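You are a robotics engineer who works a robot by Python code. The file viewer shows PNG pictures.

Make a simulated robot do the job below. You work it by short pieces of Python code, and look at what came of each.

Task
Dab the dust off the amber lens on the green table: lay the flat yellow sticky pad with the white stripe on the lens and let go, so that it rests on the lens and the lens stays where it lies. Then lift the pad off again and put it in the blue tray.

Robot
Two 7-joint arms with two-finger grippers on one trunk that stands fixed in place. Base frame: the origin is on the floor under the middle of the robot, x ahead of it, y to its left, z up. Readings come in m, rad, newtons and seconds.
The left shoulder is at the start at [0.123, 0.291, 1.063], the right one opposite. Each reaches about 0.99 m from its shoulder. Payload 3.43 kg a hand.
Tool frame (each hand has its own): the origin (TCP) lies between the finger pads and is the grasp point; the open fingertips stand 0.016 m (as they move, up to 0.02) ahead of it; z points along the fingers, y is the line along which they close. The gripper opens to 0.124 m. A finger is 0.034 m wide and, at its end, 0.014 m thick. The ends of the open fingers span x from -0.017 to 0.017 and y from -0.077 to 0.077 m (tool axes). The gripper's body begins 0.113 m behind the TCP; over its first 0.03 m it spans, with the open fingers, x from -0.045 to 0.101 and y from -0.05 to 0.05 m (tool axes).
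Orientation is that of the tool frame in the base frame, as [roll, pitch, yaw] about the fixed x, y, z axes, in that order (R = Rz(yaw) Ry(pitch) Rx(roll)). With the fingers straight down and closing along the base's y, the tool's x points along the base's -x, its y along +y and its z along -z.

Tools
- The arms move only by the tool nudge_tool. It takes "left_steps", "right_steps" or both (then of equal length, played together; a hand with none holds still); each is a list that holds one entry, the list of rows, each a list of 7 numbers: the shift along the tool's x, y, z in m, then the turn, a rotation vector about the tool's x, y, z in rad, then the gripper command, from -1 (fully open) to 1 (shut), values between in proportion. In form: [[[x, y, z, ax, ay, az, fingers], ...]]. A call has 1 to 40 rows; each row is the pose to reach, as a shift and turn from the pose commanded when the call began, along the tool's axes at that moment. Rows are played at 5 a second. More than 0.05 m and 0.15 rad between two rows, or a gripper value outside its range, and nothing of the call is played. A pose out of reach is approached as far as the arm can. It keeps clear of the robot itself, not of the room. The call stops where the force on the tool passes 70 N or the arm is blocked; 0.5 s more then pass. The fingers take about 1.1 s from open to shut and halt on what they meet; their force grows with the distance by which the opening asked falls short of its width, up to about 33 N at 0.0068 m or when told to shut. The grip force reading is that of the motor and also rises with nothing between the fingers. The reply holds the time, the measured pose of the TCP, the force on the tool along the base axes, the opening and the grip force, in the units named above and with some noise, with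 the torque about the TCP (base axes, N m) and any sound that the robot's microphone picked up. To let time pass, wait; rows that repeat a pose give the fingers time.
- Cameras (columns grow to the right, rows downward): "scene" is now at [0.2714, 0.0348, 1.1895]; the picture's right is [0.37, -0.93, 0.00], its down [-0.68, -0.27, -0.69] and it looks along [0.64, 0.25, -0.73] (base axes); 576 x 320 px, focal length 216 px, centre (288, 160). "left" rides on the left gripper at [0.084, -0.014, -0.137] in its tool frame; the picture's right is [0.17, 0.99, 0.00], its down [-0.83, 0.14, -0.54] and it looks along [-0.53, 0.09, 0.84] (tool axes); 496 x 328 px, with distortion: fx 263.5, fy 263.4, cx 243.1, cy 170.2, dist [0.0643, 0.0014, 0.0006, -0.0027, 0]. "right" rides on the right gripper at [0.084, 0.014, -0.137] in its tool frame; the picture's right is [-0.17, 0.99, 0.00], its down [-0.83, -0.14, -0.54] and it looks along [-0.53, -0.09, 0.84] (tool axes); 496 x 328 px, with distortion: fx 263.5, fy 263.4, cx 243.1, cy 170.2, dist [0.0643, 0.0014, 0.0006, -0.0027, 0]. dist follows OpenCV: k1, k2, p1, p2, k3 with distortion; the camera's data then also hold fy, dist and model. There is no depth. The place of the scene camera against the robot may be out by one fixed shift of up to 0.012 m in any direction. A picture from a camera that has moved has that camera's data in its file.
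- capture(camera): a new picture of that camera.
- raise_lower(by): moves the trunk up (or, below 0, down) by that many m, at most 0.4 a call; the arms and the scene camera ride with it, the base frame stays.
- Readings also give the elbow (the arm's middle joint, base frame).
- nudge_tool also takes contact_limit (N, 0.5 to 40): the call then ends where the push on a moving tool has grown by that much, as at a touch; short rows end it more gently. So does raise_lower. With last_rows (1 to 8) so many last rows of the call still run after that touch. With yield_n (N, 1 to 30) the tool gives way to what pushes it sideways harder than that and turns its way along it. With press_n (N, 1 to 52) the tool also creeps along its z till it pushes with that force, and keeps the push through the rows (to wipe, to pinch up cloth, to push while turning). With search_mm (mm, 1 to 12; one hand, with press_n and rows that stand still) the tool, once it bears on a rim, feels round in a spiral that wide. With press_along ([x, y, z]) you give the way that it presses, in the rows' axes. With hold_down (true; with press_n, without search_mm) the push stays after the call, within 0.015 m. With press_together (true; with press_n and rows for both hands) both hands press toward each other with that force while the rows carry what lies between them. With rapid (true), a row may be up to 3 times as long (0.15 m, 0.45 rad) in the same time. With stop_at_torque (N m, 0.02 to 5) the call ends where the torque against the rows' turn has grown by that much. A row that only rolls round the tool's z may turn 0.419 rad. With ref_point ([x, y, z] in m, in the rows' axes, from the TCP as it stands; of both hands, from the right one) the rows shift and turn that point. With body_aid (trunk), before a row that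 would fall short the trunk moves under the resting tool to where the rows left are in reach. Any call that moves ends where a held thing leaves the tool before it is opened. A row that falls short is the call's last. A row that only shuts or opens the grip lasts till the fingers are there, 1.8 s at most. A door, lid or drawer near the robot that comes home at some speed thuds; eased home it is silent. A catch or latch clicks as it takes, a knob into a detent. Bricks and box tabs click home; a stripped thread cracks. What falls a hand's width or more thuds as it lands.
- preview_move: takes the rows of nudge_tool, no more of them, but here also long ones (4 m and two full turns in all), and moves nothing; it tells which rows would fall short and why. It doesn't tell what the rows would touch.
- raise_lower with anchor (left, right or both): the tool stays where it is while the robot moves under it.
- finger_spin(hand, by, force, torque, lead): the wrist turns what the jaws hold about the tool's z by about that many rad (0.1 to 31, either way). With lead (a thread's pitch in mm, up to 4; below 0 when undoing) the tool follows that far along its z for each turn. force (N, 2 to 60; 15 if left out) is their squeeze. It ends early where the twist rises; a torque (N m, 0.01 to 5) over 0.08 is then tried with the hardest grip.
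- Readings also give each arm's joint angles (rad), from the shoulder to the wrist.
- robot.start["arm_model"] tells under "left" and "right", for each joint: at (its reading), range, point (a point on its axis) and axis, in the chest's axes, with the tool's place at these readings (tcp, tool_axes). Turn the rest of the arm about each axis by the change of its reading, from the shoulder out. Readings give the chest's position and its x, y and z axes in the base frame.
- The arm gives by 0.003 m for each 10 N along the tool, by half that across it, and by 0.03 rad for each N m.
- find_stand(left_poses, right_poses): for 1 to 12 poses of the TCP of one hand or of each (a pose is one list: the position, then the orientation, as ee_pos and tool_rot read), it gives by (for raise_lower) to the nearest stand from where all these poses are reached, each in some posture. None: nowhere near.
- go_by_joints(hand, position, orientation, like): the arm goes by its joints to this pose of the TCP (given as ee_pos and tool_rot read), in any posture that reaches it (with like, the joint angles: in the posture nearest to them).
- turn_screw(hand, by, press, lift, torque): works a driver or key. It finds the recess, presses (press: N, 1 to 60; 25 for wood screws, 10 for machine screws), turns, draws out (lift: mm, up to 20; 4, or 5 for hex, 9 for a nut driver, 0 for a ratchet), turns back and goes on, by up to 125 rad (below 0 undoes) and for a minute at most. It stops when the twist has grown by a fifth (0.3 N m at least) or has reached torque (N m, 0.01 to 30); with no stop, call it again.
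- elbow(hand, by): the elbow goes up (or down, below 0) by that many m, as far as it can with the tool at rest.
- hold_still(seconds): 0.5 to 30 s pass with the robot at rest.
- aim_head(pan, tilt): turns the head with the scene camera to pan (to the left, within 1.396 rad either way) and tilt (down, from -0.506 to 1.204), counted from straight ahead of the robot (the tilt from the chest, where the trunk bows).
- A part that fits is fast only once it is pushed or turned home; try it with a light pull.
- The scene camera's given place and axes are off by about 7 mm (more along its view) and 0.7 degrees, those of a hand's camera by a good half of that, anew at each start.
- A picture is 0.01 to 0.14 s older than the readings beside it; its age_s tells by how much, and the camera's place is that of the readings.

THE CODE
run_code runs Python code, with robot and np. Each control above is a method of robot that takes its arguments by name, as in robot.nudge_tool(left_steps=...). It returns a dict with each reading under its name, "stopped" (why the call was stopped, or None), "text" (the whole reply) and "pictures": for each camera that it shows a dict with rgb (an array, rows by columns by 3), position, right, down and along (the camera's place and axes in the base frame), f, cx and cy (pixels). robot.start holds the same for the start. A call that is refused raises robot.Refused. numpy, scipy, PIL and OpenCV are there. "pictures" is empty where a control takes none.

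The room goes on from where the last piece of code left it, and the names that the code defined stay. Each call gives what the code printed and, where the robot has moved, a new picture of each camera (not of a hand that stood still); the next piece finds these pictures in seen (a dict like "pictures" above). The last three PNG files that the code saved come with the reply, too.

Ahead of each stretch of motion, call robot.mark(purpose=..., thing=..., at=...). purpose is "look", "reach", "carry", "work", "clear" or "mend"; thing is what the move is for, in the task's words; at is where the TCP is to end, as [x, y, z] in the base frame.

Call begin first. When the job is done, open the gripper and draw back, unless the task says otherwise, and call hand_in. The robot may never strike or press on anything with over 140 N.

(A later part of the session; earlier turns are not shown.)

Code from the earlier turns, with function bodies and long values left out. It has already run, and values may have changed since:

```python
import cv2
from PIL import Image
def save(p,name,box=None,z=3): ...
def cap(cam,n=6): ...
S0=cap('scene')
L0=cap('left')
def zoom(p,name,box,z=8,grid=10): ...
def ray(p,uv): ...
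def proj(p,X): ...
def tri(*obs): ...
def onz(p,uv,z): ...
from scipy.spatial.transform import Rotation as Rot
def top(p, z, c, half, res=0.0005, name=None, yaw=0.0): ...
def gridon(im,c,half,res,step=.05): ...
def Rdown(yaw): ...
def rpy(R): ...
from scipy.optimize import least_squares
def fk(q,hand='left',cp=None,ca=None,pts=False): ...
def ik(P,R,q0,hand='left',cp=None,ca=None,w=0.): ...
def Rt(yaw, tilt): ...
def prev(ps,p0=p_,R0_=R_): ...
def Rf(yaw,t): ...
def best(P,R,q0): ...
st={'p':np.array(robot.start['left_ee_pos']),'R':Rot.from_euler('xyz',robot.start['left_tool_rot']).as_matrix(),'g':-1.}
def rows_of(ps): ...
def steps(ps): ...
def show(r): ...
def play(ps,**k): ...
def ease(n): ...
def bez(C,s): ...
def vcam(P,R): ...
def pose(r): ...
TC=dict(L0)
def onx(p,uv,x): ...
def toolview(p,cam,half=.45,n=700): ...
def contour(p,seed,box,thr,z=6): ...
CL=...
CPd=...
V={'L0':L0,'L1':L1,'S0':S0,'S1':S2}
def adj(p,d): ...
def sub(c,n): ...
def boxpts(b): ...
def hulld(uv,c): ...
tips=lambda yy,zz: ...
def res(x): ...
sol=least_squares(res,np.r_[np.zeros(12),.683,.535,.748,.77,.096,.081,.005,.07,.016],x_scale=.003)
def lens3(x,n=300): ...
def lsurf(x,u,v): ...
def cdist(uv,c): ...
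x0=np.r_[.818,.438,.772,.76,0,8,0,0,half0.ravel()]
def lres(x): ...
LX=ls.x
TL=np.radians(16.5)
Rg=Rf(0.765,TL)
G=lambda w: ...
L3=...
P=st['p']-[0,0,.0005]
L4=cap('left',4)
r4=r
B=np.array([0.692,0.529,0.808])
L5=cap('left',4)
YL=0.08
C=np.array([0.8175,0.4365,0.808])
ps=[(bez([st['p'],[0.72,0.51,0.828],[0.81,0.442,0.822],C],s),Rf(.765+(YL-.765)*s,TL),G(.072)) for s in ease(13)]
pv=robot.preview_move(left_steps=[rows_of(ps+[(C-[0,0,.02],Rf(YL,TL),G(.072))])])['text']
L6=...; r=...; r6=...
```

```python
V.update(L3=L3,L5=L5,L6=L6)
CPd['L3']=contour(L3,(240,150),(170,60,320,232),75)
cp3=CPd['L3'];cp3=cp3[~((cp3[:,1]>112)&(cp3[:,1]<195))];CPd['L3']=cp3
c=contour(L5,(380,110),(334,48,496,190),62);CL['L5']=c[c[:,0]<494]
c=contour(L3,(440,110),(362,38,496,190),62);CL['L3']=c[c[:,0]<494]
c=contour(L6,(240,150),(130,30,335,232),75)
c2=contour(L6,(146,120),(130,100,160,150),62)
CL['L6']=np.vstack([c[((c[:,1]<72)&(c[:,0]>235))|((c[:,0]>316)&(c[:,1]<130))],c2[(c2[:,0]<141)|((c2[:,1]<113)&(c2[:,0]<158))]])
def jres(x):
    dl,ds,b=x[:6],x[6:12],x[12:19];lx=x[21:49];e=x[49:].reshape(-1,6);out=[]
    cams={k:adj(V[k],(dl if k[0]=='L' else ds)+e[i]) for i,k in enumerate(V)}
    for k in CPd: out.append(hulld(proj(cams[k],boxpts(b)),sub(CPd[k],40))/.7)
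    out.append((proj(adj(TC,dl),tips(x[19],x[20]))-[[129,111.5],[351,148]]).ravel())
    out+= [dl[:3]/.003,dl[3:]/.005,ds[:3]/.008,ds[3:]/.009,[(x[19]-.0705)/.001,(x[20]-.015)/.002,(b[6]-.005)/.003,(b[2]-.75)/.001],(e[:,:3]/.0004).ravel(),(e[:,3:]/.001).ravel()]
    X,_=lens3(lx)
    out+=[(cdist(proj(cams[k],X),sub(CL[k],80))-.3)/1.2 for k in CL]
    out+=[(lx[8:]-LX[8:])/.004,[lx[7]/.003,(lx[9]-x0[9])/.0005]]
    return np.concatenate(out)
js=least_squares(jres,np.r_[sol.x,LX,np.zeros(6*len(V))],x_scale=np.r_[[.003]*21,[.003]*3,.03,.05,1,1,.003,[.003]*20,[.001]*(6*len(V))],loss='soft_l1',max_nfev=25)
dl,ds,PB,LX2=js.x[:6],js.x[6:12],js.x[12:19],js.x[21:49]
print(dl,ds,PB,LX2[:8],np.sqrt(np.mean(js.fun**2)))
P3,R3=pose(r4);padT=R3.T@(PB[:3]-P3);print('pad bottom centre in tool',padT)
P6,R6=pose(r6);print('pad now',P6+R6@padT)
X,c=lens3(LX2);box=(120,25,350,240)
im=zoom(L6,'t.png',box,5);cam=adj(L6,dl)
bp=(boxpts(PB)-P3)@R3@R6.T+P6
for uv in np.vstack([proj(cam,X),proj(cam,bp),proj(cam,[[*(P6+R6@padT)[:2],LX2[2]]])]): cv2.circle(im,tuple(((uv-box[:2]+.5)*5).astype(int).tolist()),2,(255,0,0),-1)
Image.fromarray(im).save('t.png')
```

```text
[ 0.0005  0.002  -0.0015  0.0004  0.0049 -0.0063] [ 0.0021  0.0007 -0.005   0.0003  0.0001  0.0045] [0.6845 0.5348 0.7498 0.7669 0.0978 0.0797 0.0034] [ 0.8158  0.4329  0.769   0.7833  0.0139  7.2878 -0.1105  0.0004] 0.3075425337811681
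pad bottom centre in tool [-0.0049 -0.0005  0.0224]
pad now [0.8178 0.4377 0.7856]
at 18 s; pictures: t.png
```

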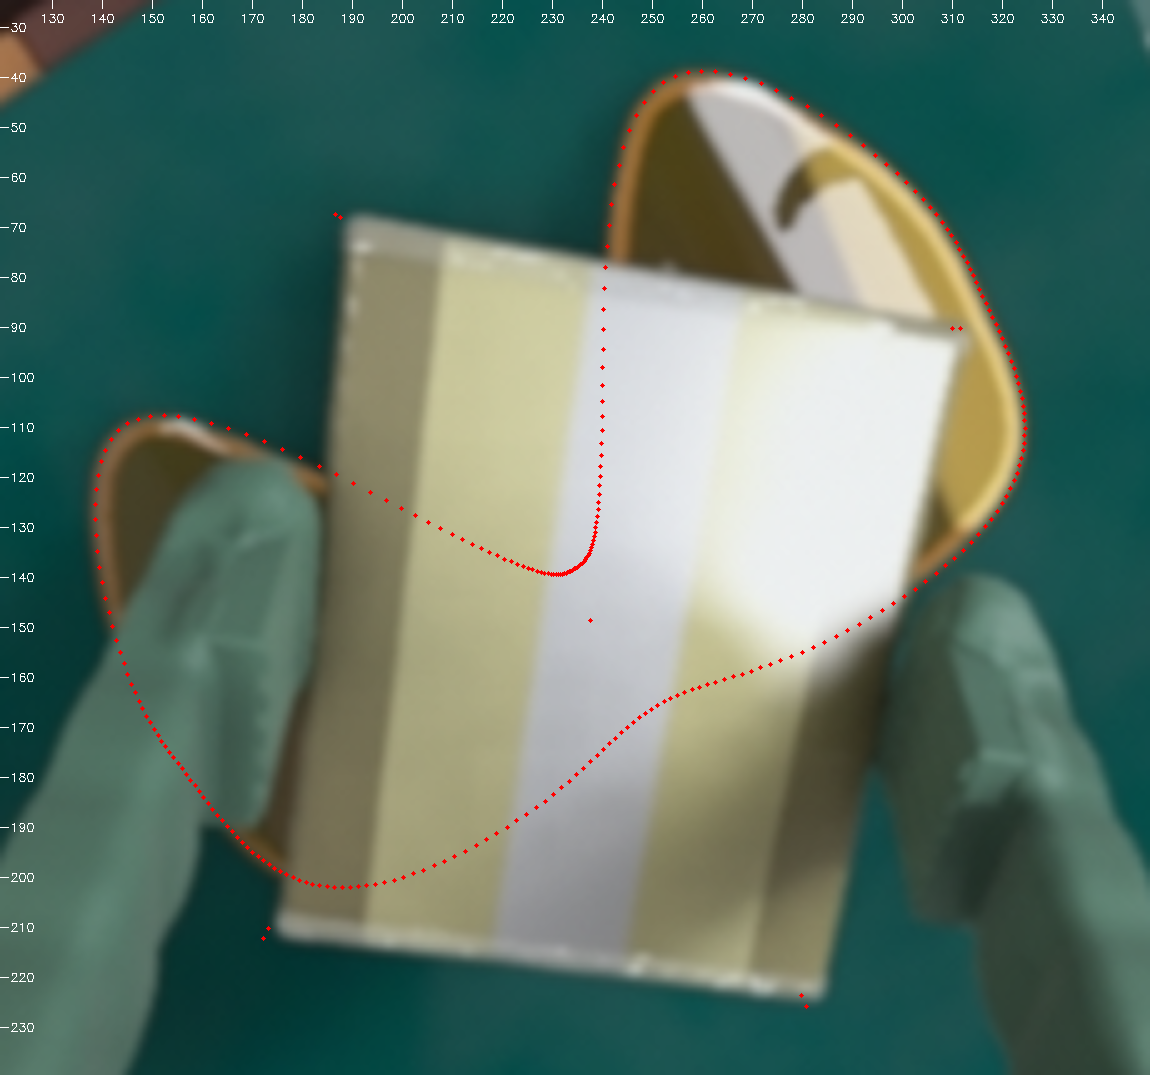

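```python
RL=Rf(YL,TL)
zs=[.805,.802,.7995,.798,.797,.796,.795,.794,.793,.792,.791,.790,.789]
r=play([(np.array([.8172,.4368,z]),RL,G(.072)) for z in zs],contact_limit=2.0)
L7=cap('left',4);r7=r;zoom(L7,'a.png',(110,15,350,240),5)
```

```text
stopped stopped in row 8 (left hand): the force on the tool changed by as much as was asked; the commanded pose now lies on the row's line, as far along as the tool got
time_s: 19.9
left_ee_pos: [0.817, 0.4374, 0.7948]
left_tool_rot: [-3.14, -0.285, 0.082]
left_contact_force: [0.0, -0.4, 0.9]
left_torque: [0.0, -0.01, 0.02]
left_grip_width: 0.0801
left_finger_force: 31.8
left_joint angles: [-0.595, 2.56, 1.044, 1.031, -1.115, 0.239, -0.981]
left_elbow: [0.4513, 0.4769, 1.1381]
left joints allow a turn about the tool's z of: [1.92, -4.189]
chest position: [0.1068, -0.0007, 1.0746]
stopped in row 8 (left hand): the force on the tool changed by as much as was asked; the commanded pose now lies on the row's line, as far along as the tool got
at 20 s; pictures: scene, left, a.png
```

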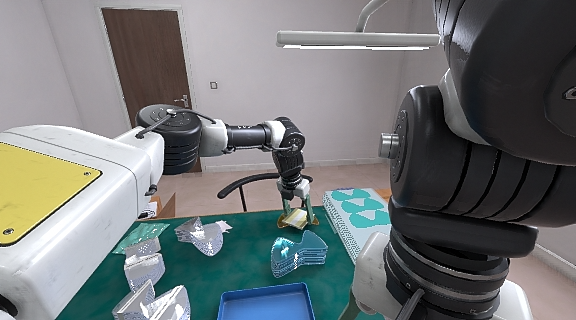

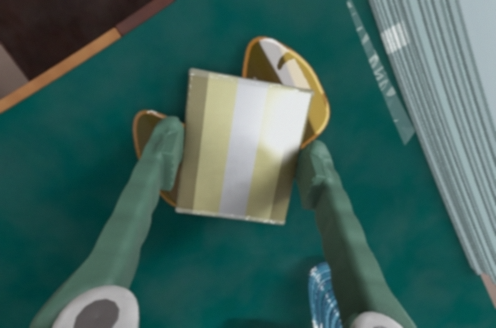

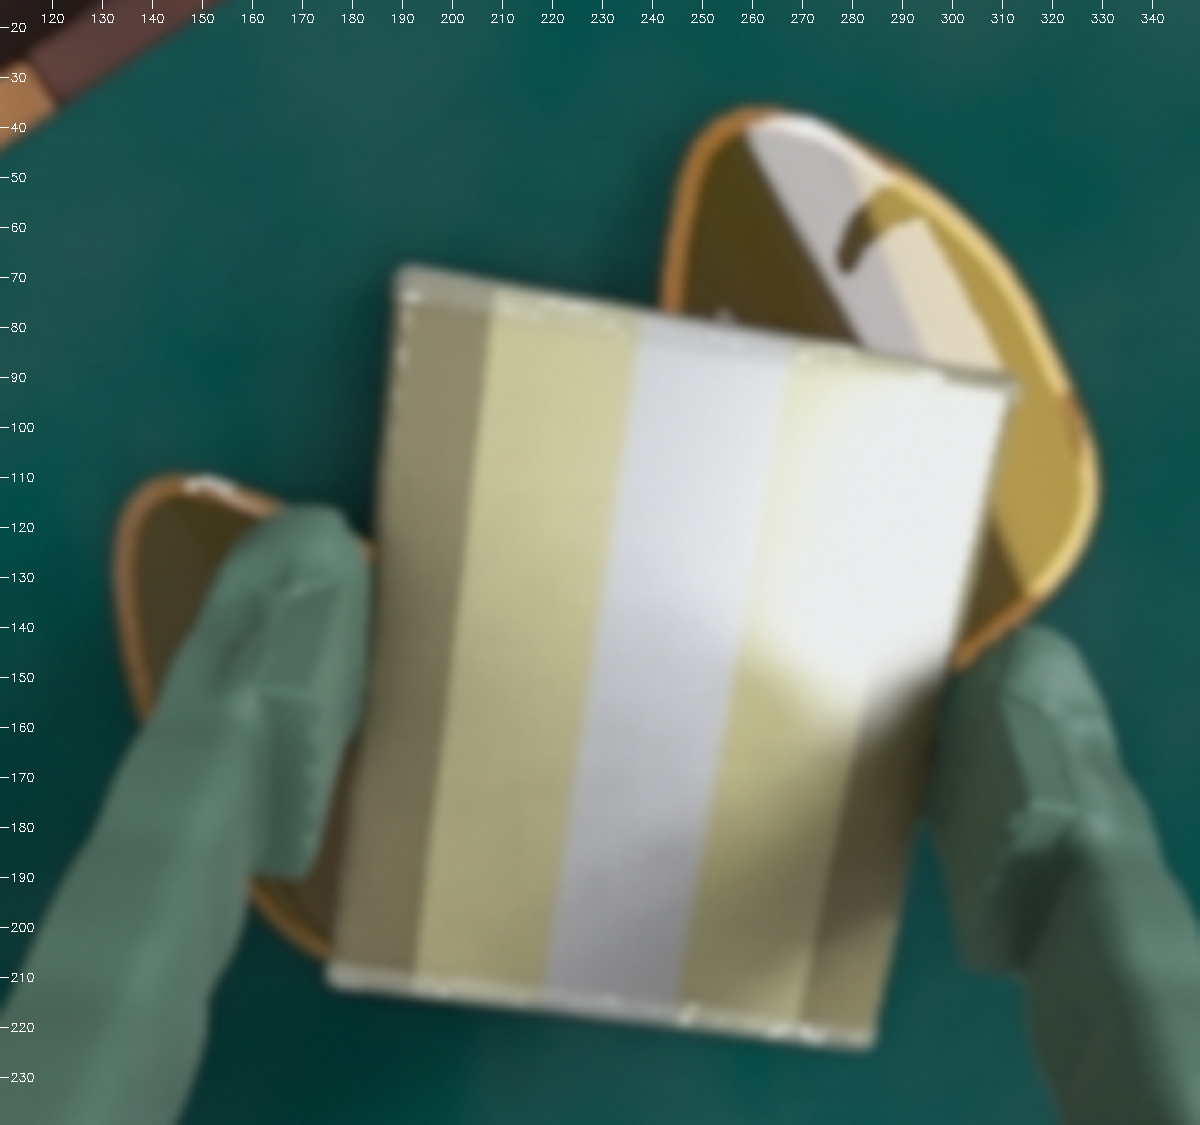

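```python
P=st['p'].copy()
robot.mark(purpose="clear",thing="the flat yellow sticky pad, left to rest on the amber lens",at=P.tolist())
r=play([(P,RL,G(w)) for w in (.081,.087,.10,.124)])
L8a=cap('left',2)
r=robot.hold_still(seconds=2.5);show(r)
L8=cap('left',4);r8=r;zoom(L8,'a.png',(100,15,380,240),5)
S8=cap('scene',4);zoom(S8,'b.png',(245,175,345,250),12)
print(np.abs(L8['rgb']-L8a['rgb']).max(2)[30:230,150:330].mean())
```

```text
stopped None
time_s: 21.9
left_ee_pos: [0.817, 0.4374, 0.7948]
left_tool_rot: [-3.14, -0.285, 0.082]
left_contact_force: [0.4, 0.5, -0.2]
left_mean force: [0.07, 0.15, -0.13]
left_torque: [0.01, 0.0, 0.0]
left_grip_width: 0.1237
left_finger_force: 0.1
left_joint angles: [-0.595, 2.56, 1.045, 1.031, -1.115, 0.237, -0.981]
left_elbow: [0.4513, 0.4769, 1.1381]
left joints allow a turn about the tool's z of: [1.92, -4.189]
chest position: [0.1068, -0.0007, 1.0746]
stopped None
time_s: 24.4
left_ee_pos: [0.817, 0.4374, 0.7948]
left_tool_rot: [-3.14, -0.285, 0.082]
left_contact_force: [0.1, -0.1, -0.2]
left_mean force: [0.19, 0.05, 0.02]
left_torque: [0.01, -0.02, -0.05]
left_grip_width: 0.1237
left_finger_force: 0.0
left_joint angles: [-0.595, 2.56, 1.045, 1.031, -1.115, 0.237, -0.981]
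left_elbow: [0.4513, 0.4769, 1.1381]
chest position: [0.1068, -0.0007, 1.0746]
3.133909722222222
at 24 s; pictures: scene, left, a.png, b.png
```

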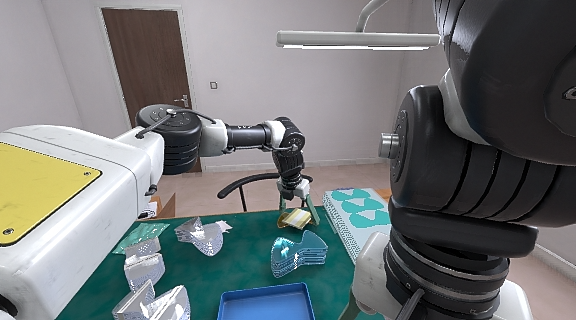

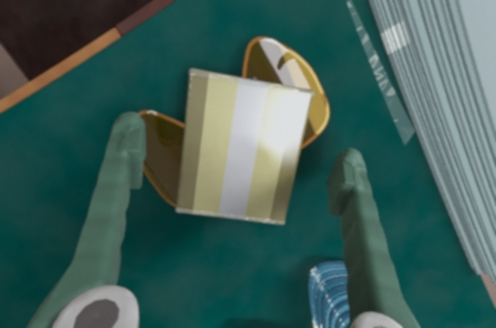

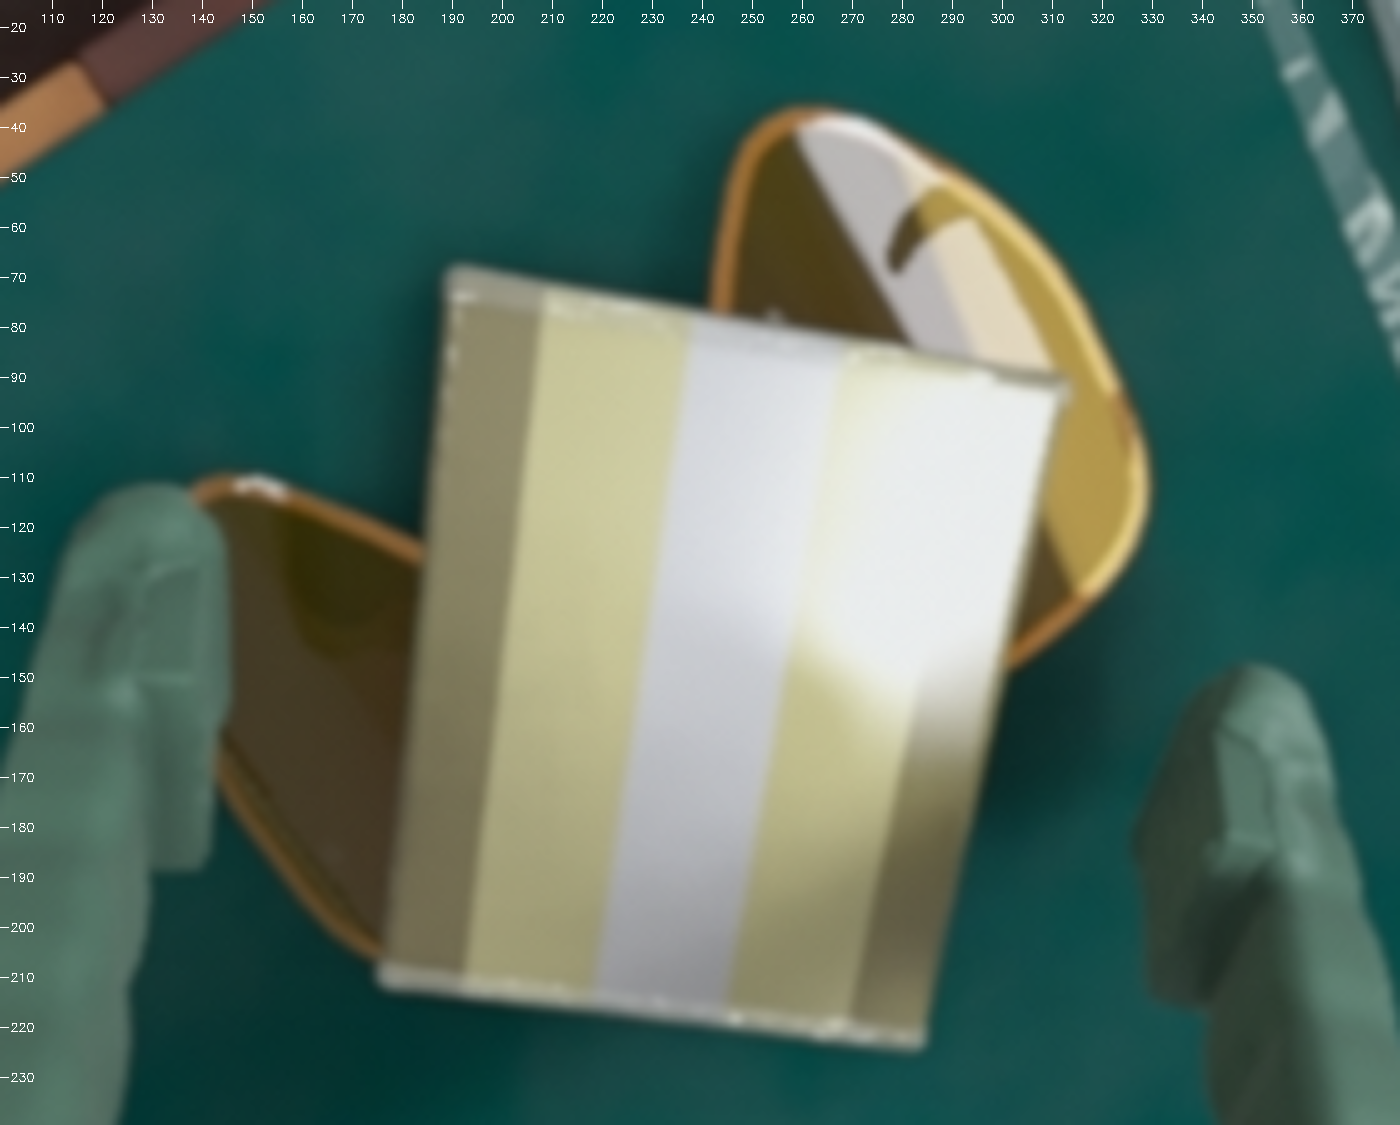

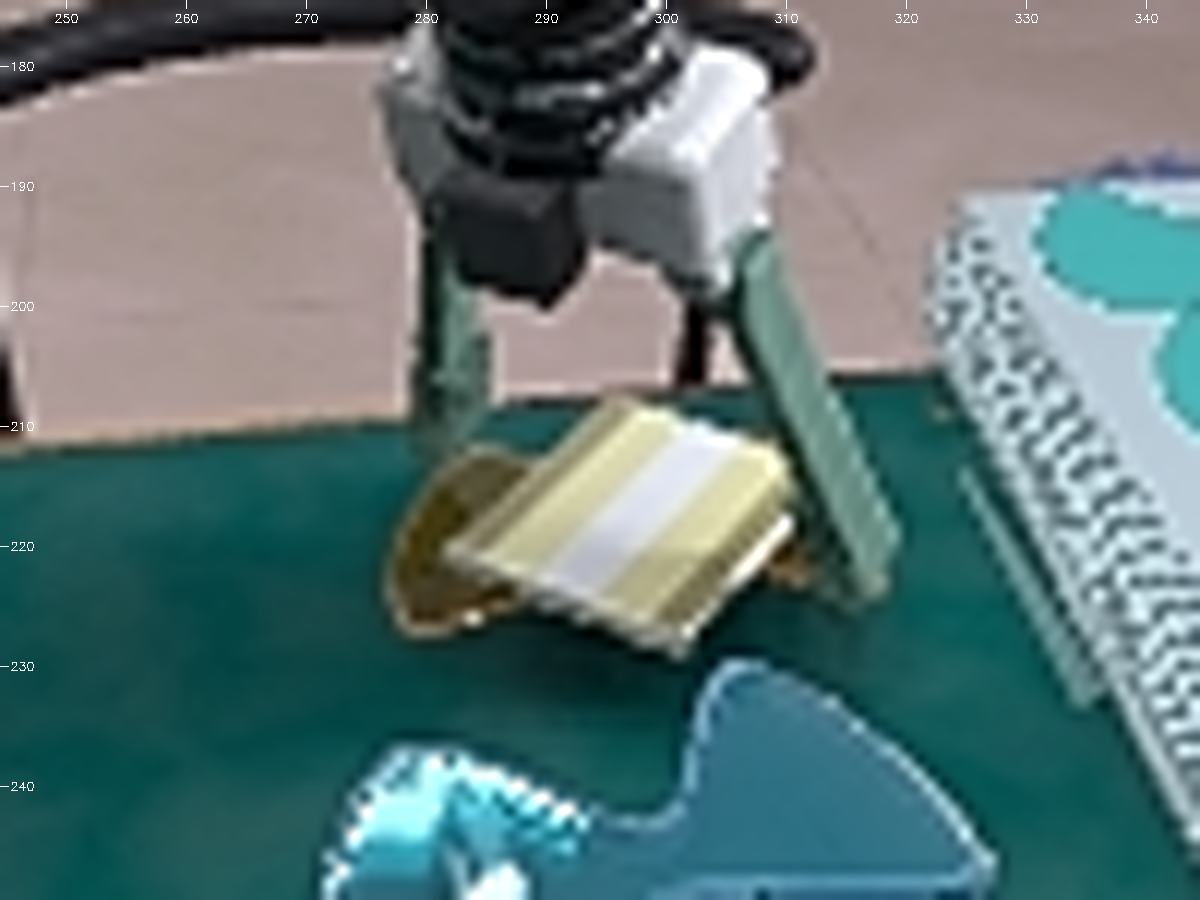

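```python
P=st['p']-[0,0,.0005]
robot.mark(purpose="reach",thing="the flat yellow sticky pad on the amber lens",at=P.tolist())
r=play([(P,RL,G(w)) for w in (.102,.088,.082,.077,.072)])
if abs(r['left_grip_width']-.08)<.002:
    D=np.array([0.812,0.440,0.822])
    robot.mark(purpose="carry",thing="the flat yellow sticky pad, off the lens and to the blue tray",at=[0.493,0.298,0.776])
    r=play([(bez([st['p'],st['p']+[0,0,.02],D],s),RL,G(.072)) for s in ease(6)])
L9=cap('left',4);r9=r
box=(110,15,360,240);im=zoom(L9,'a.png',box,5)
for uv in proj(adj(L9,dl),X): cv2.circle(im,tuple(((uv-box[:2]+.5)*5).astype(int).tolist()),1,(255,0,0),-1)
Image.fromarray(im).save('a.png')
for uv in [(174.5,66),(87,135),(8,68)]: print(onz(adj(L0,dl),uv,.777))
for uv in [(175.5,181.5),(180,226)]: print(onz(adj(S0,ds),uv,.777))
c=(0.494,0.298)
ims=[top(adj(p,d),0.777,c,.16,.0004,yaw=.775) for p,d in ((L0,dl),(S0,ds))]
for im in ims: cv2.rectangle(im,(300,278),(500,522),(255,255,0),1)
Image.fromarray(np.hstack(ims)).save('b.png')
```

```text
stopped None
time_s: 26.8
left_ee_pos: [0.817, 0.4374, 0.7946]
left_tool_rot: [-3.14, -0.285, 0.082]
left_contact_force: [-0.5, -0.6, -0.1]
left_mean force: [0.0, -0.07, 0.13]
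left_torque: [0.04, 0.0, -0.02]
left_grip_width: 0.0799
left_finger_force: 32.1
left_joint angles: [-0.595, 2.562, 1.044, 1.031, -1.115, 0.239, -0.981]
left_elbow: [0.4513, 0.4769, 1.1381]
left joints allow a turn about the tool's z of: [1.92, -4.189]
chest position: [0.1069, -0.0007, 1.0746]
stopped None
time_s: 28.2
left_ee_pos: [0.8112, 0.4388, 0.8234]
left_tool_rot: [-3.141, -0.288, 0.083]
left_contact_force: [-0.3, 0.1, 0.3]
left_torque: [0.02, -0.04, 0.0]
left_grip_width: 0.0797
left_finger_force: 0.1
left_joint angles: [-0.541, 2.55, 1.037, 1.058, -1.15, 0.257, -0.979]
left_elbow: [0.4426, 0.4834, 1.1541]
left joints allow a turn about the tool's z of: [2.094, -4.189]
chest position: [0.1067, -0.0007, 1.0746]
[0.4712 0.4106 0.777 ]
[0.6074 0.2733 0.777 ]
[0.5196 0.1848 0.777 ]
[0.4667 0.4049 0.777 ]
[0.378  0.3154 0.777 ]
at 29 s; pictures: scene, left, a.png, b.png
```

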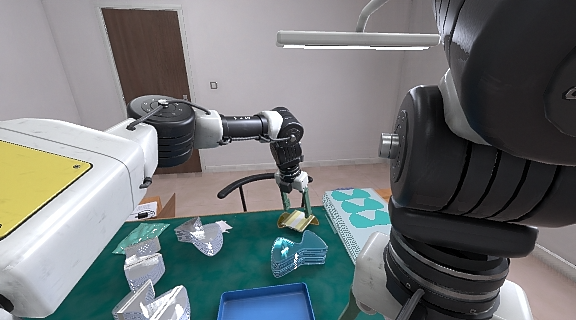

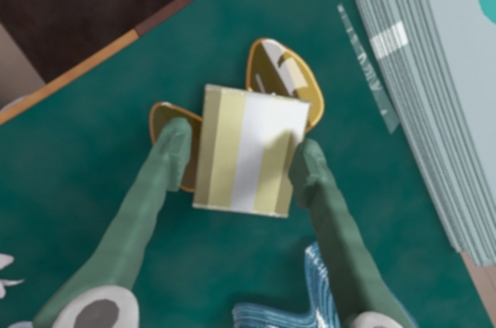

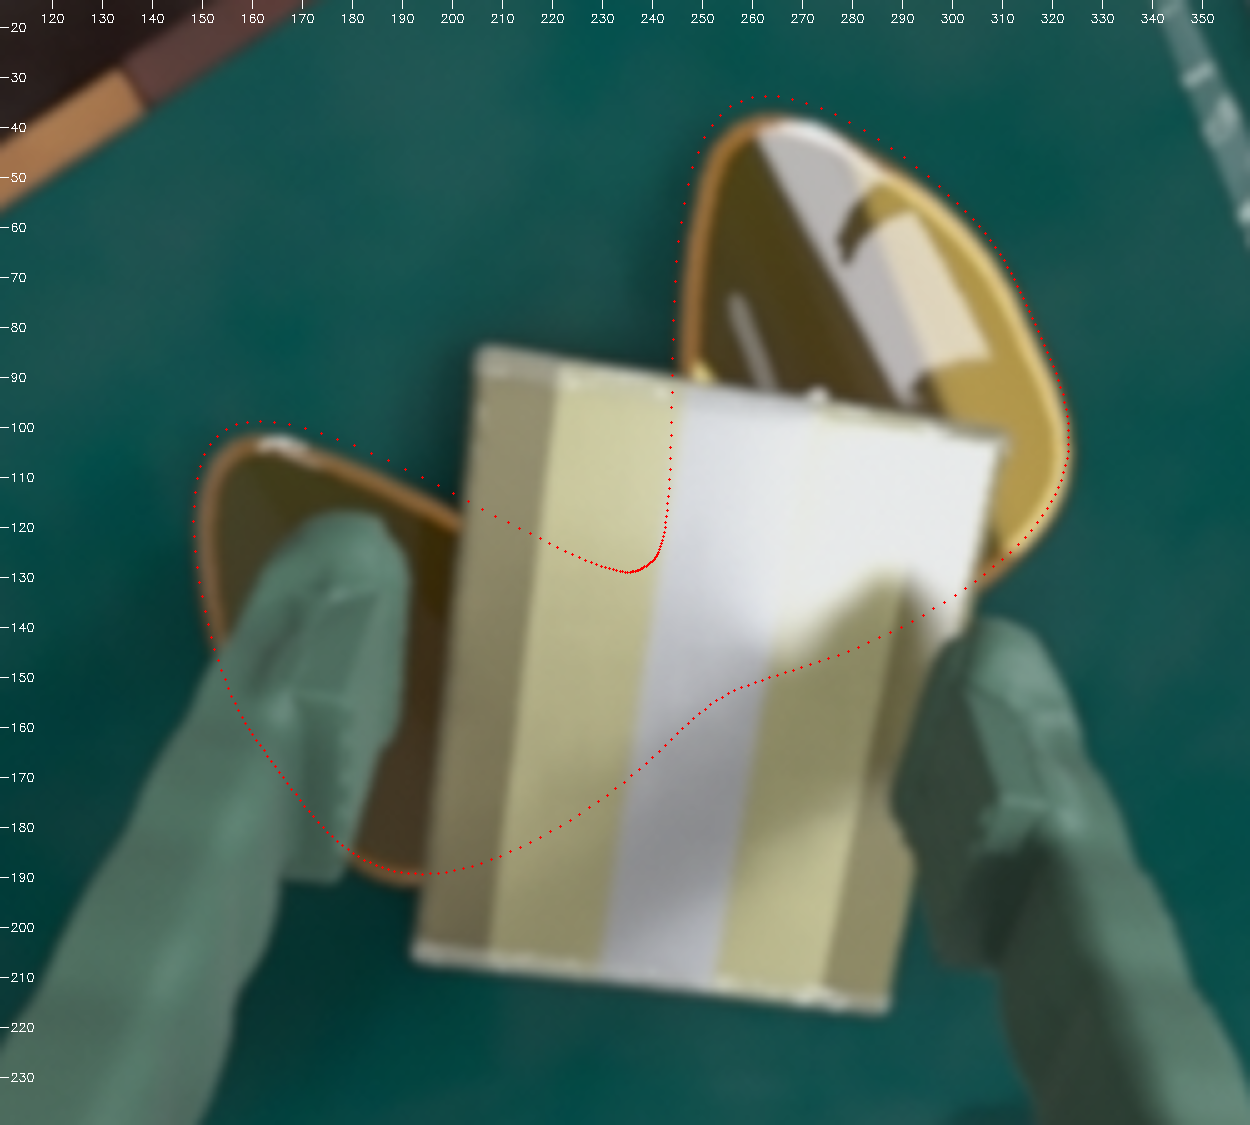

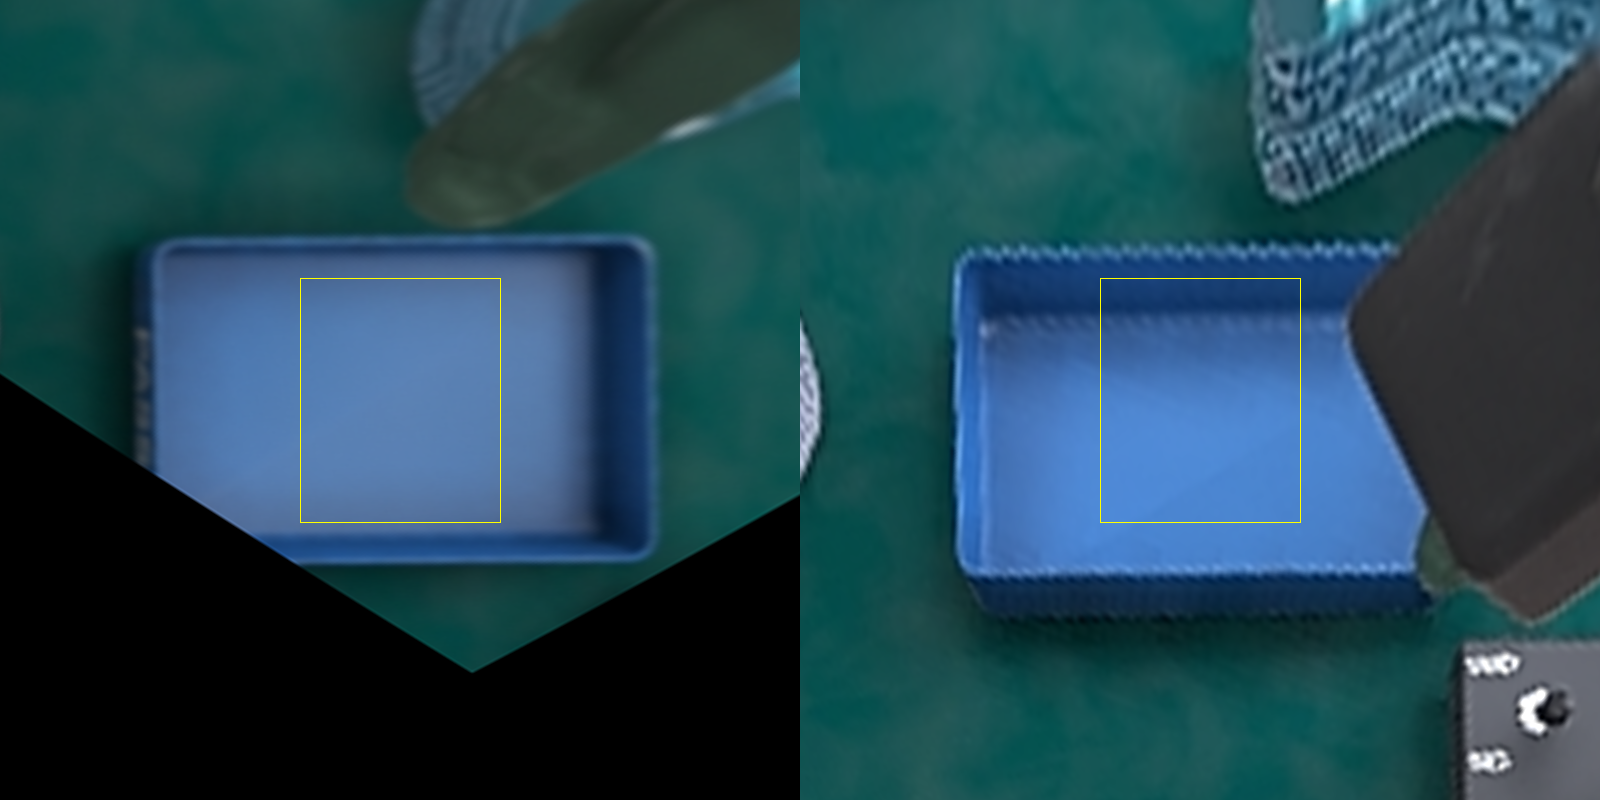

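```python
rr=robot.capture(camera='left');print(rr['text'])
L10=cap('left',6);S10=cap('scene',6)
print(np.abs(L10['rgb']-L9['rgb']).max(2)[30:230,150:330].mean())
def padc(p,box,cut):
    c=contour(p,(245,150),box,72);return c[cut(c)]
def fitcorners(p,uv,x0,w=.0797,l=.0978):
    cam=adj(p,dl);B=np.array([[-l/2,w/2,0],[-l/2,-w/2,0],[l/2,-w/2,0],[l/2,w/2,0]])
    f=lambda x:(proj(cam,x[:3]+Rot.from_euler('xyz',x[3:]).apply(B))-uv).ravel()
    s=least_squares(f,x0);return s.x,np.abs(s.fun).max()
print(fitcorners(L8,[(174.5,211.8),(284.2,224.8),(314,89.3),(188.7,66.5)],[.82,.437,.775,0,0,.08]))
print(fitcorners(L10,[(191.5,206.8),(287.3,217.5),(311.8,100.8),(204.7,82.5)],[.82,.437,.775,0,0,.08]))
c=(0.83,0.435)
ims=[top(adj(p,dl),0.75,c,.16,.0005) for p in (L6,L8,L10)]
ims2=[top(adj(p,dl),0.766,c,.10,.0003125) for p in (L6,L8,L10)]
Image.fromarray(np.vstack([np.hstack([gridon(i,c,.16,.0005) for i in ims]),np.hstack([gridon(i,c,.10,.0003125,.025) for i in ims2])])).save('a.png')
zoom(S10,'b.png',(255,185,335,240),15)
zoom(L10,'c.png',(140,25,335,230),6)
```

```text
taken
3.056622685185185
(array([0.8177, 0.4363, 0.7781, 0.0051, 0.0051, 0.0903]), np.float64(0.6958098380118258))
(array([ 0.8065,  0.429 ,  0.7778,  0.0022, -0.0015,  0.0998]), np.float64(0.9880367867001496))
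at 29 s; pictures: a.png, b.png, c.png
```

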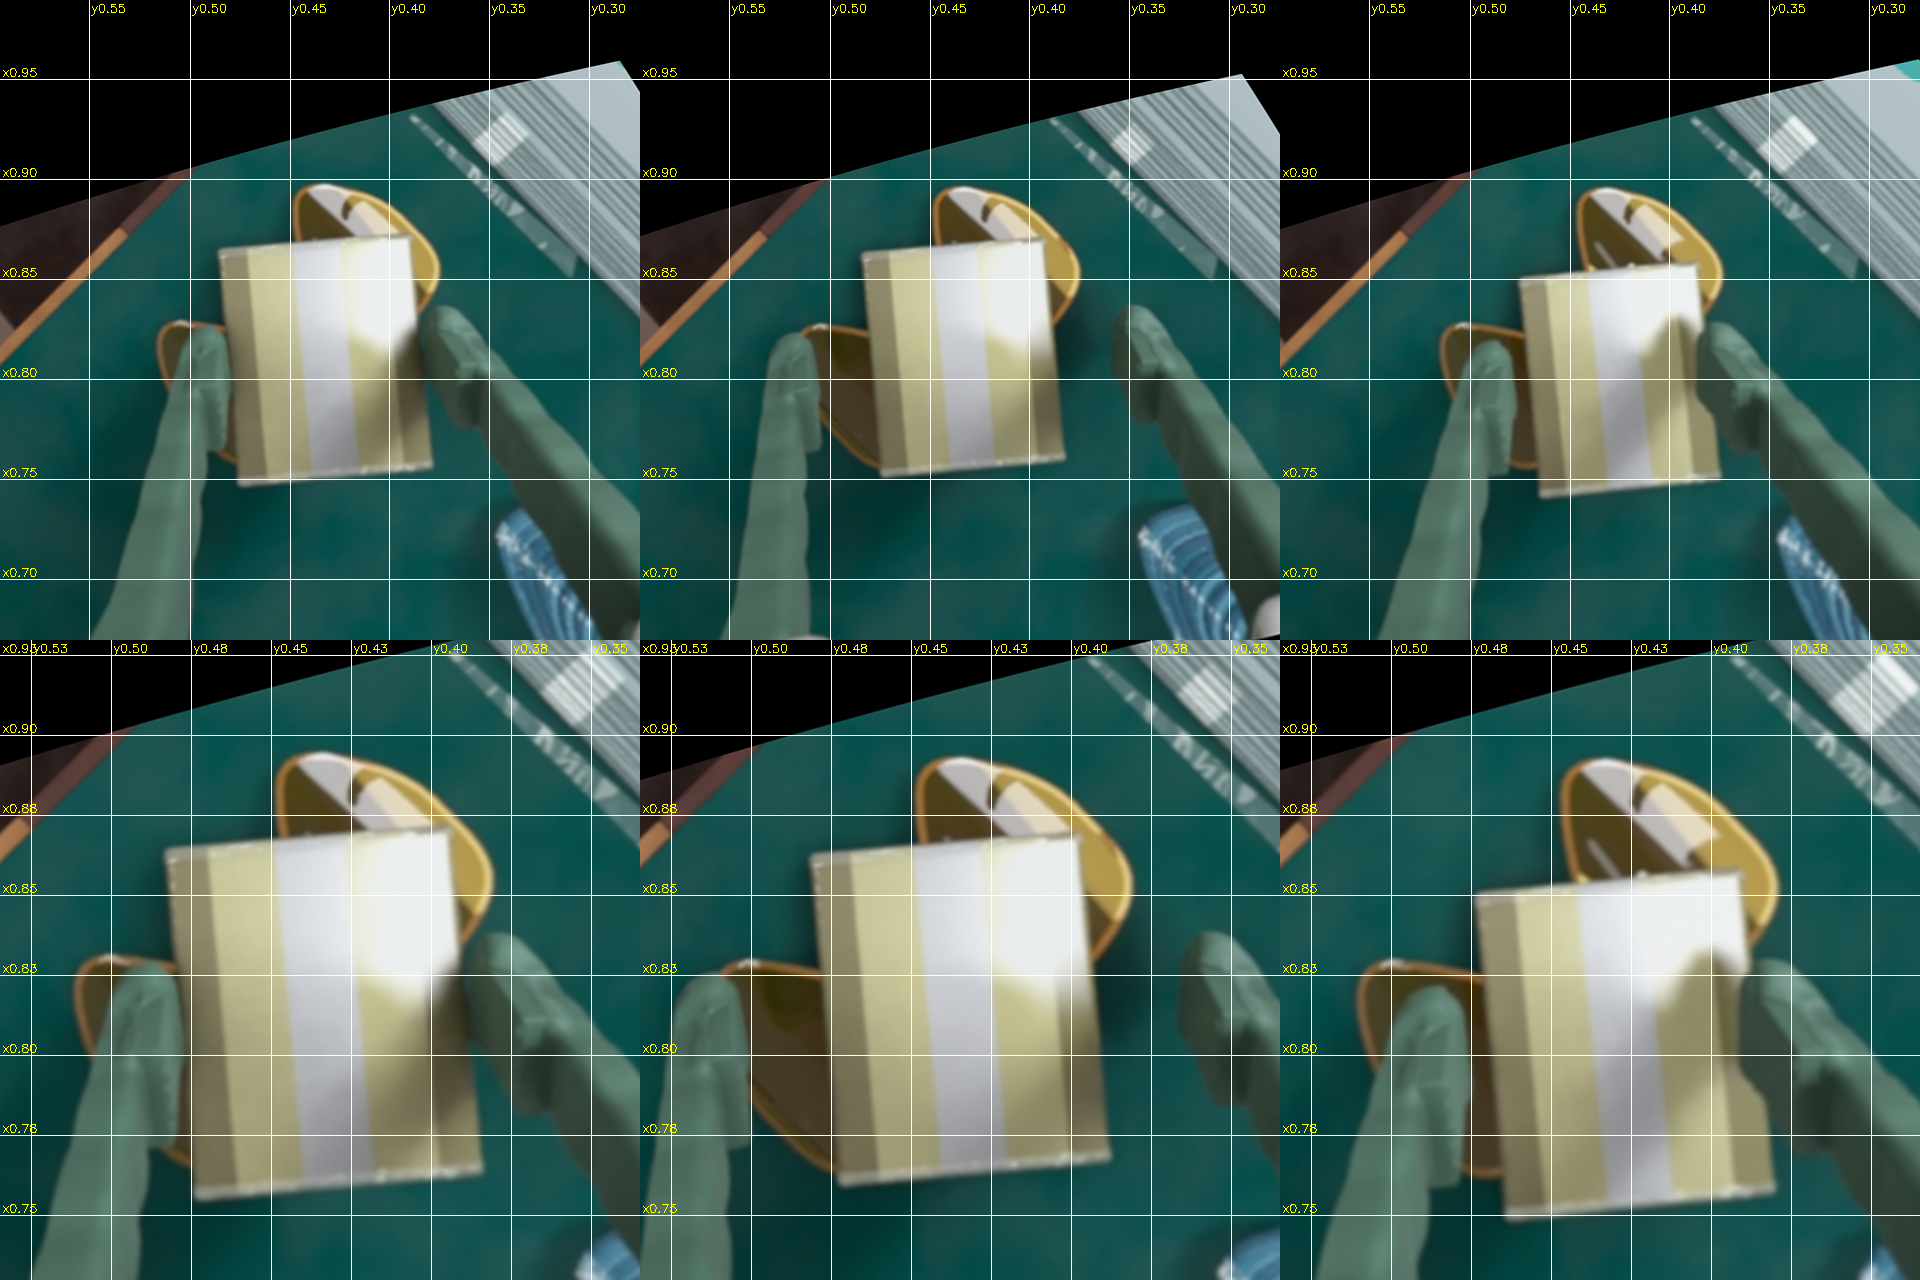

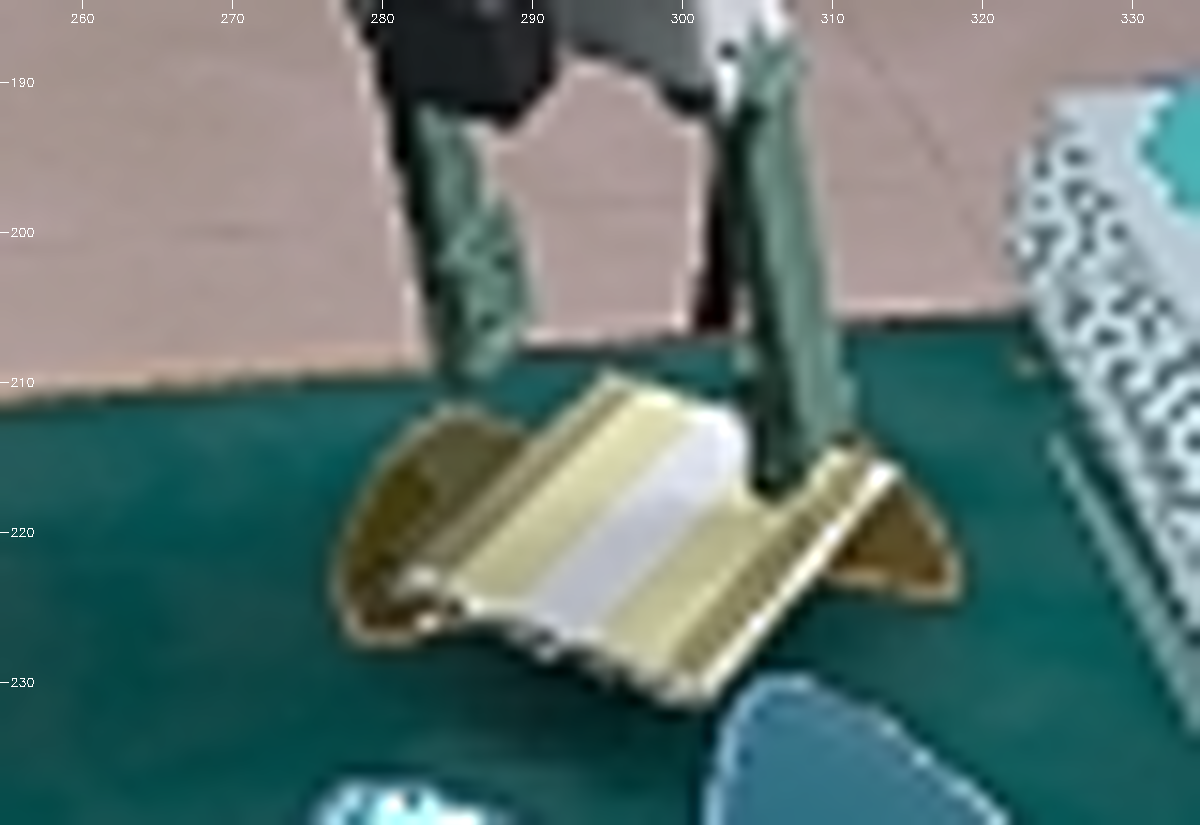

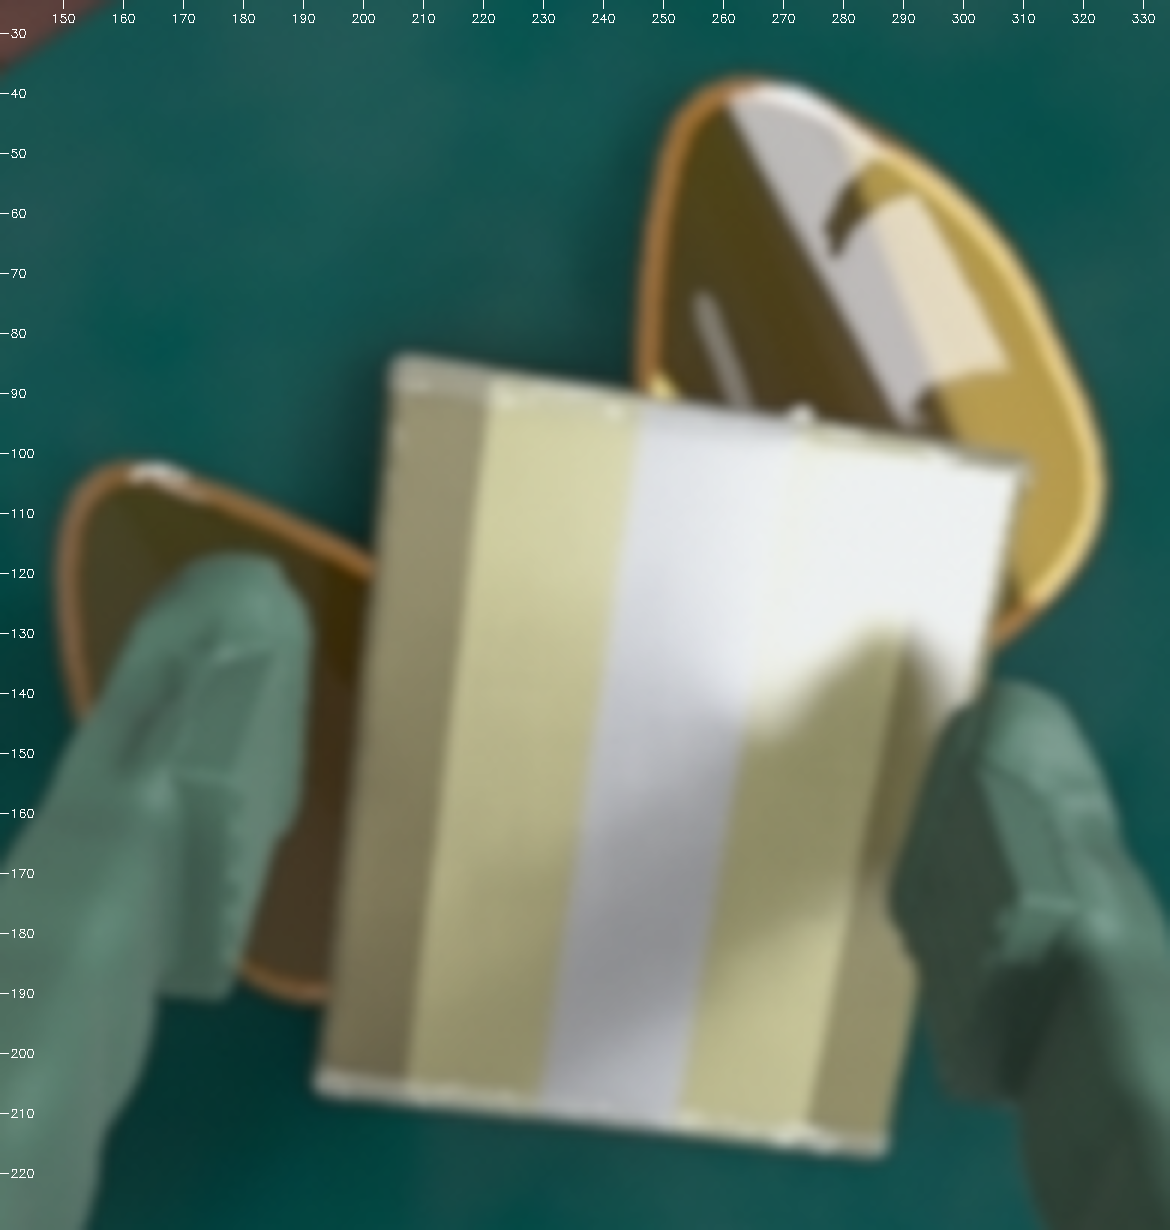

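```python
RL2=Rf(0.09,TL)
E=np.array([0.8098,0.4306,0.7915])
robot.mark(purpose="mend",thing="the flat yellow sticky pad that slipped back onto the lens",at=E.tolist())
p0=st['p'].copy()
ps=[(np.r_[p0[:2]+(E-p0)[:2]*s,z],RL2,G(.099)) for s,z in ((.2,.8215),(.55,.820),(.85,.817),(1,.813),(1,.809),(1,.805),(1,.801),(1,.798),(1,.7955),(1,.7935),(1,.7922),(1,.7915))]
r=play(ps,contact_limit=2.5)
L11=cap('left',4);r11=r;zoom(L11,'a.png',(110,15,370,240),5)
```

```text
stopped None
time_s: 31.2
left_ee_pos: [0.8096, 0.4292, 0.7922]
left_tool_rot: [-3.141, -0.286, 0.091]
left_contact_force: [0.0, 0.5, 0.0]
left_torque: [0.0, -0.02, -0.02]
left_grip_width: 0.0995
left_finger_force: 0.1
left_joint angles: [-0.583, 2.548, 1.033, 1.094, -1.105, 0.22, -0.929]
left_elbow: [0.4491, 0.4822, 1.1448]
left joints allow a turn about the tool's z of: [2.094, -4.189]
chest position: [0.1068, -0.0007, 1.0746]
at 31 s; pictures: scene, left, a.png
```

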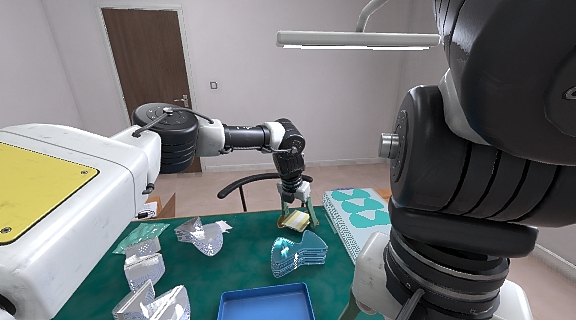

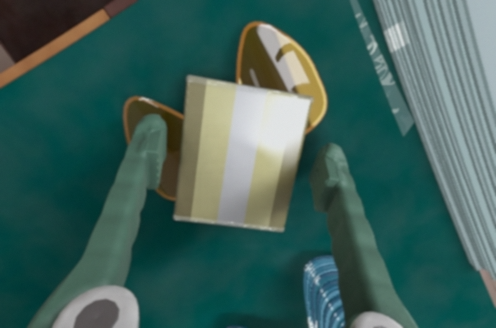

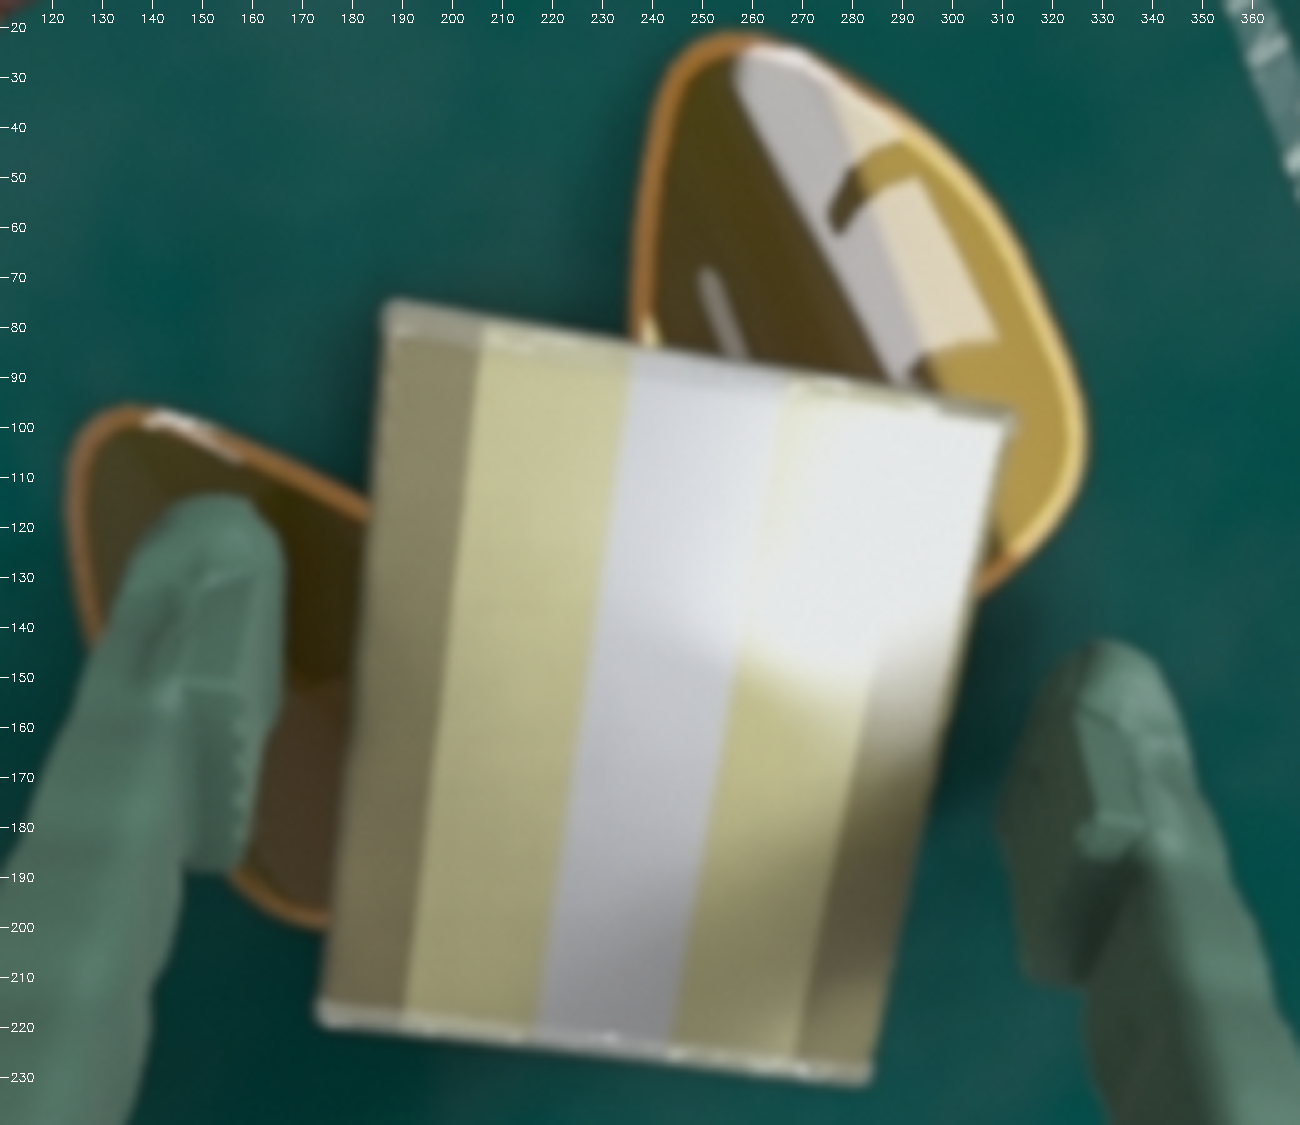

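```python
E2=E+[0,.0012,-.0007]
r=play([(E2,RL2,G(w)) for w in (.090,.085,.081,.0755)])
L12=cap('left',4);r12=r;zoom(L12,'a.png',(110,15,370,240),5)
```

```text
stopped None
time_s: 32.7
left_ee_pos: [0.8092, 0.4306, 0.7931]
left_tool_rot: [-3.141, -0.286, 0.091]
left_contact_force: [-0.3, 0.0, -0.5]
left_mean force: [0.07, 0.37, 0.33]
left_torque: [0.02, 0.0, 0.01]
left_grip_width: 0.0801
left_finger_force: 16.2
left_joint angles: [-0.583, 2.546, 1.031, 1.094, -1.103, 0.22, -0.93]
left_elbow: [0.4478, 0.4828, 1.1452]
left joints allow a turn about the tool's z of: [2.094, -4.189]
chest position: [0.1069, -0.0007, 1.0746]
at 33 s; pictures: scene, left, a.png
```

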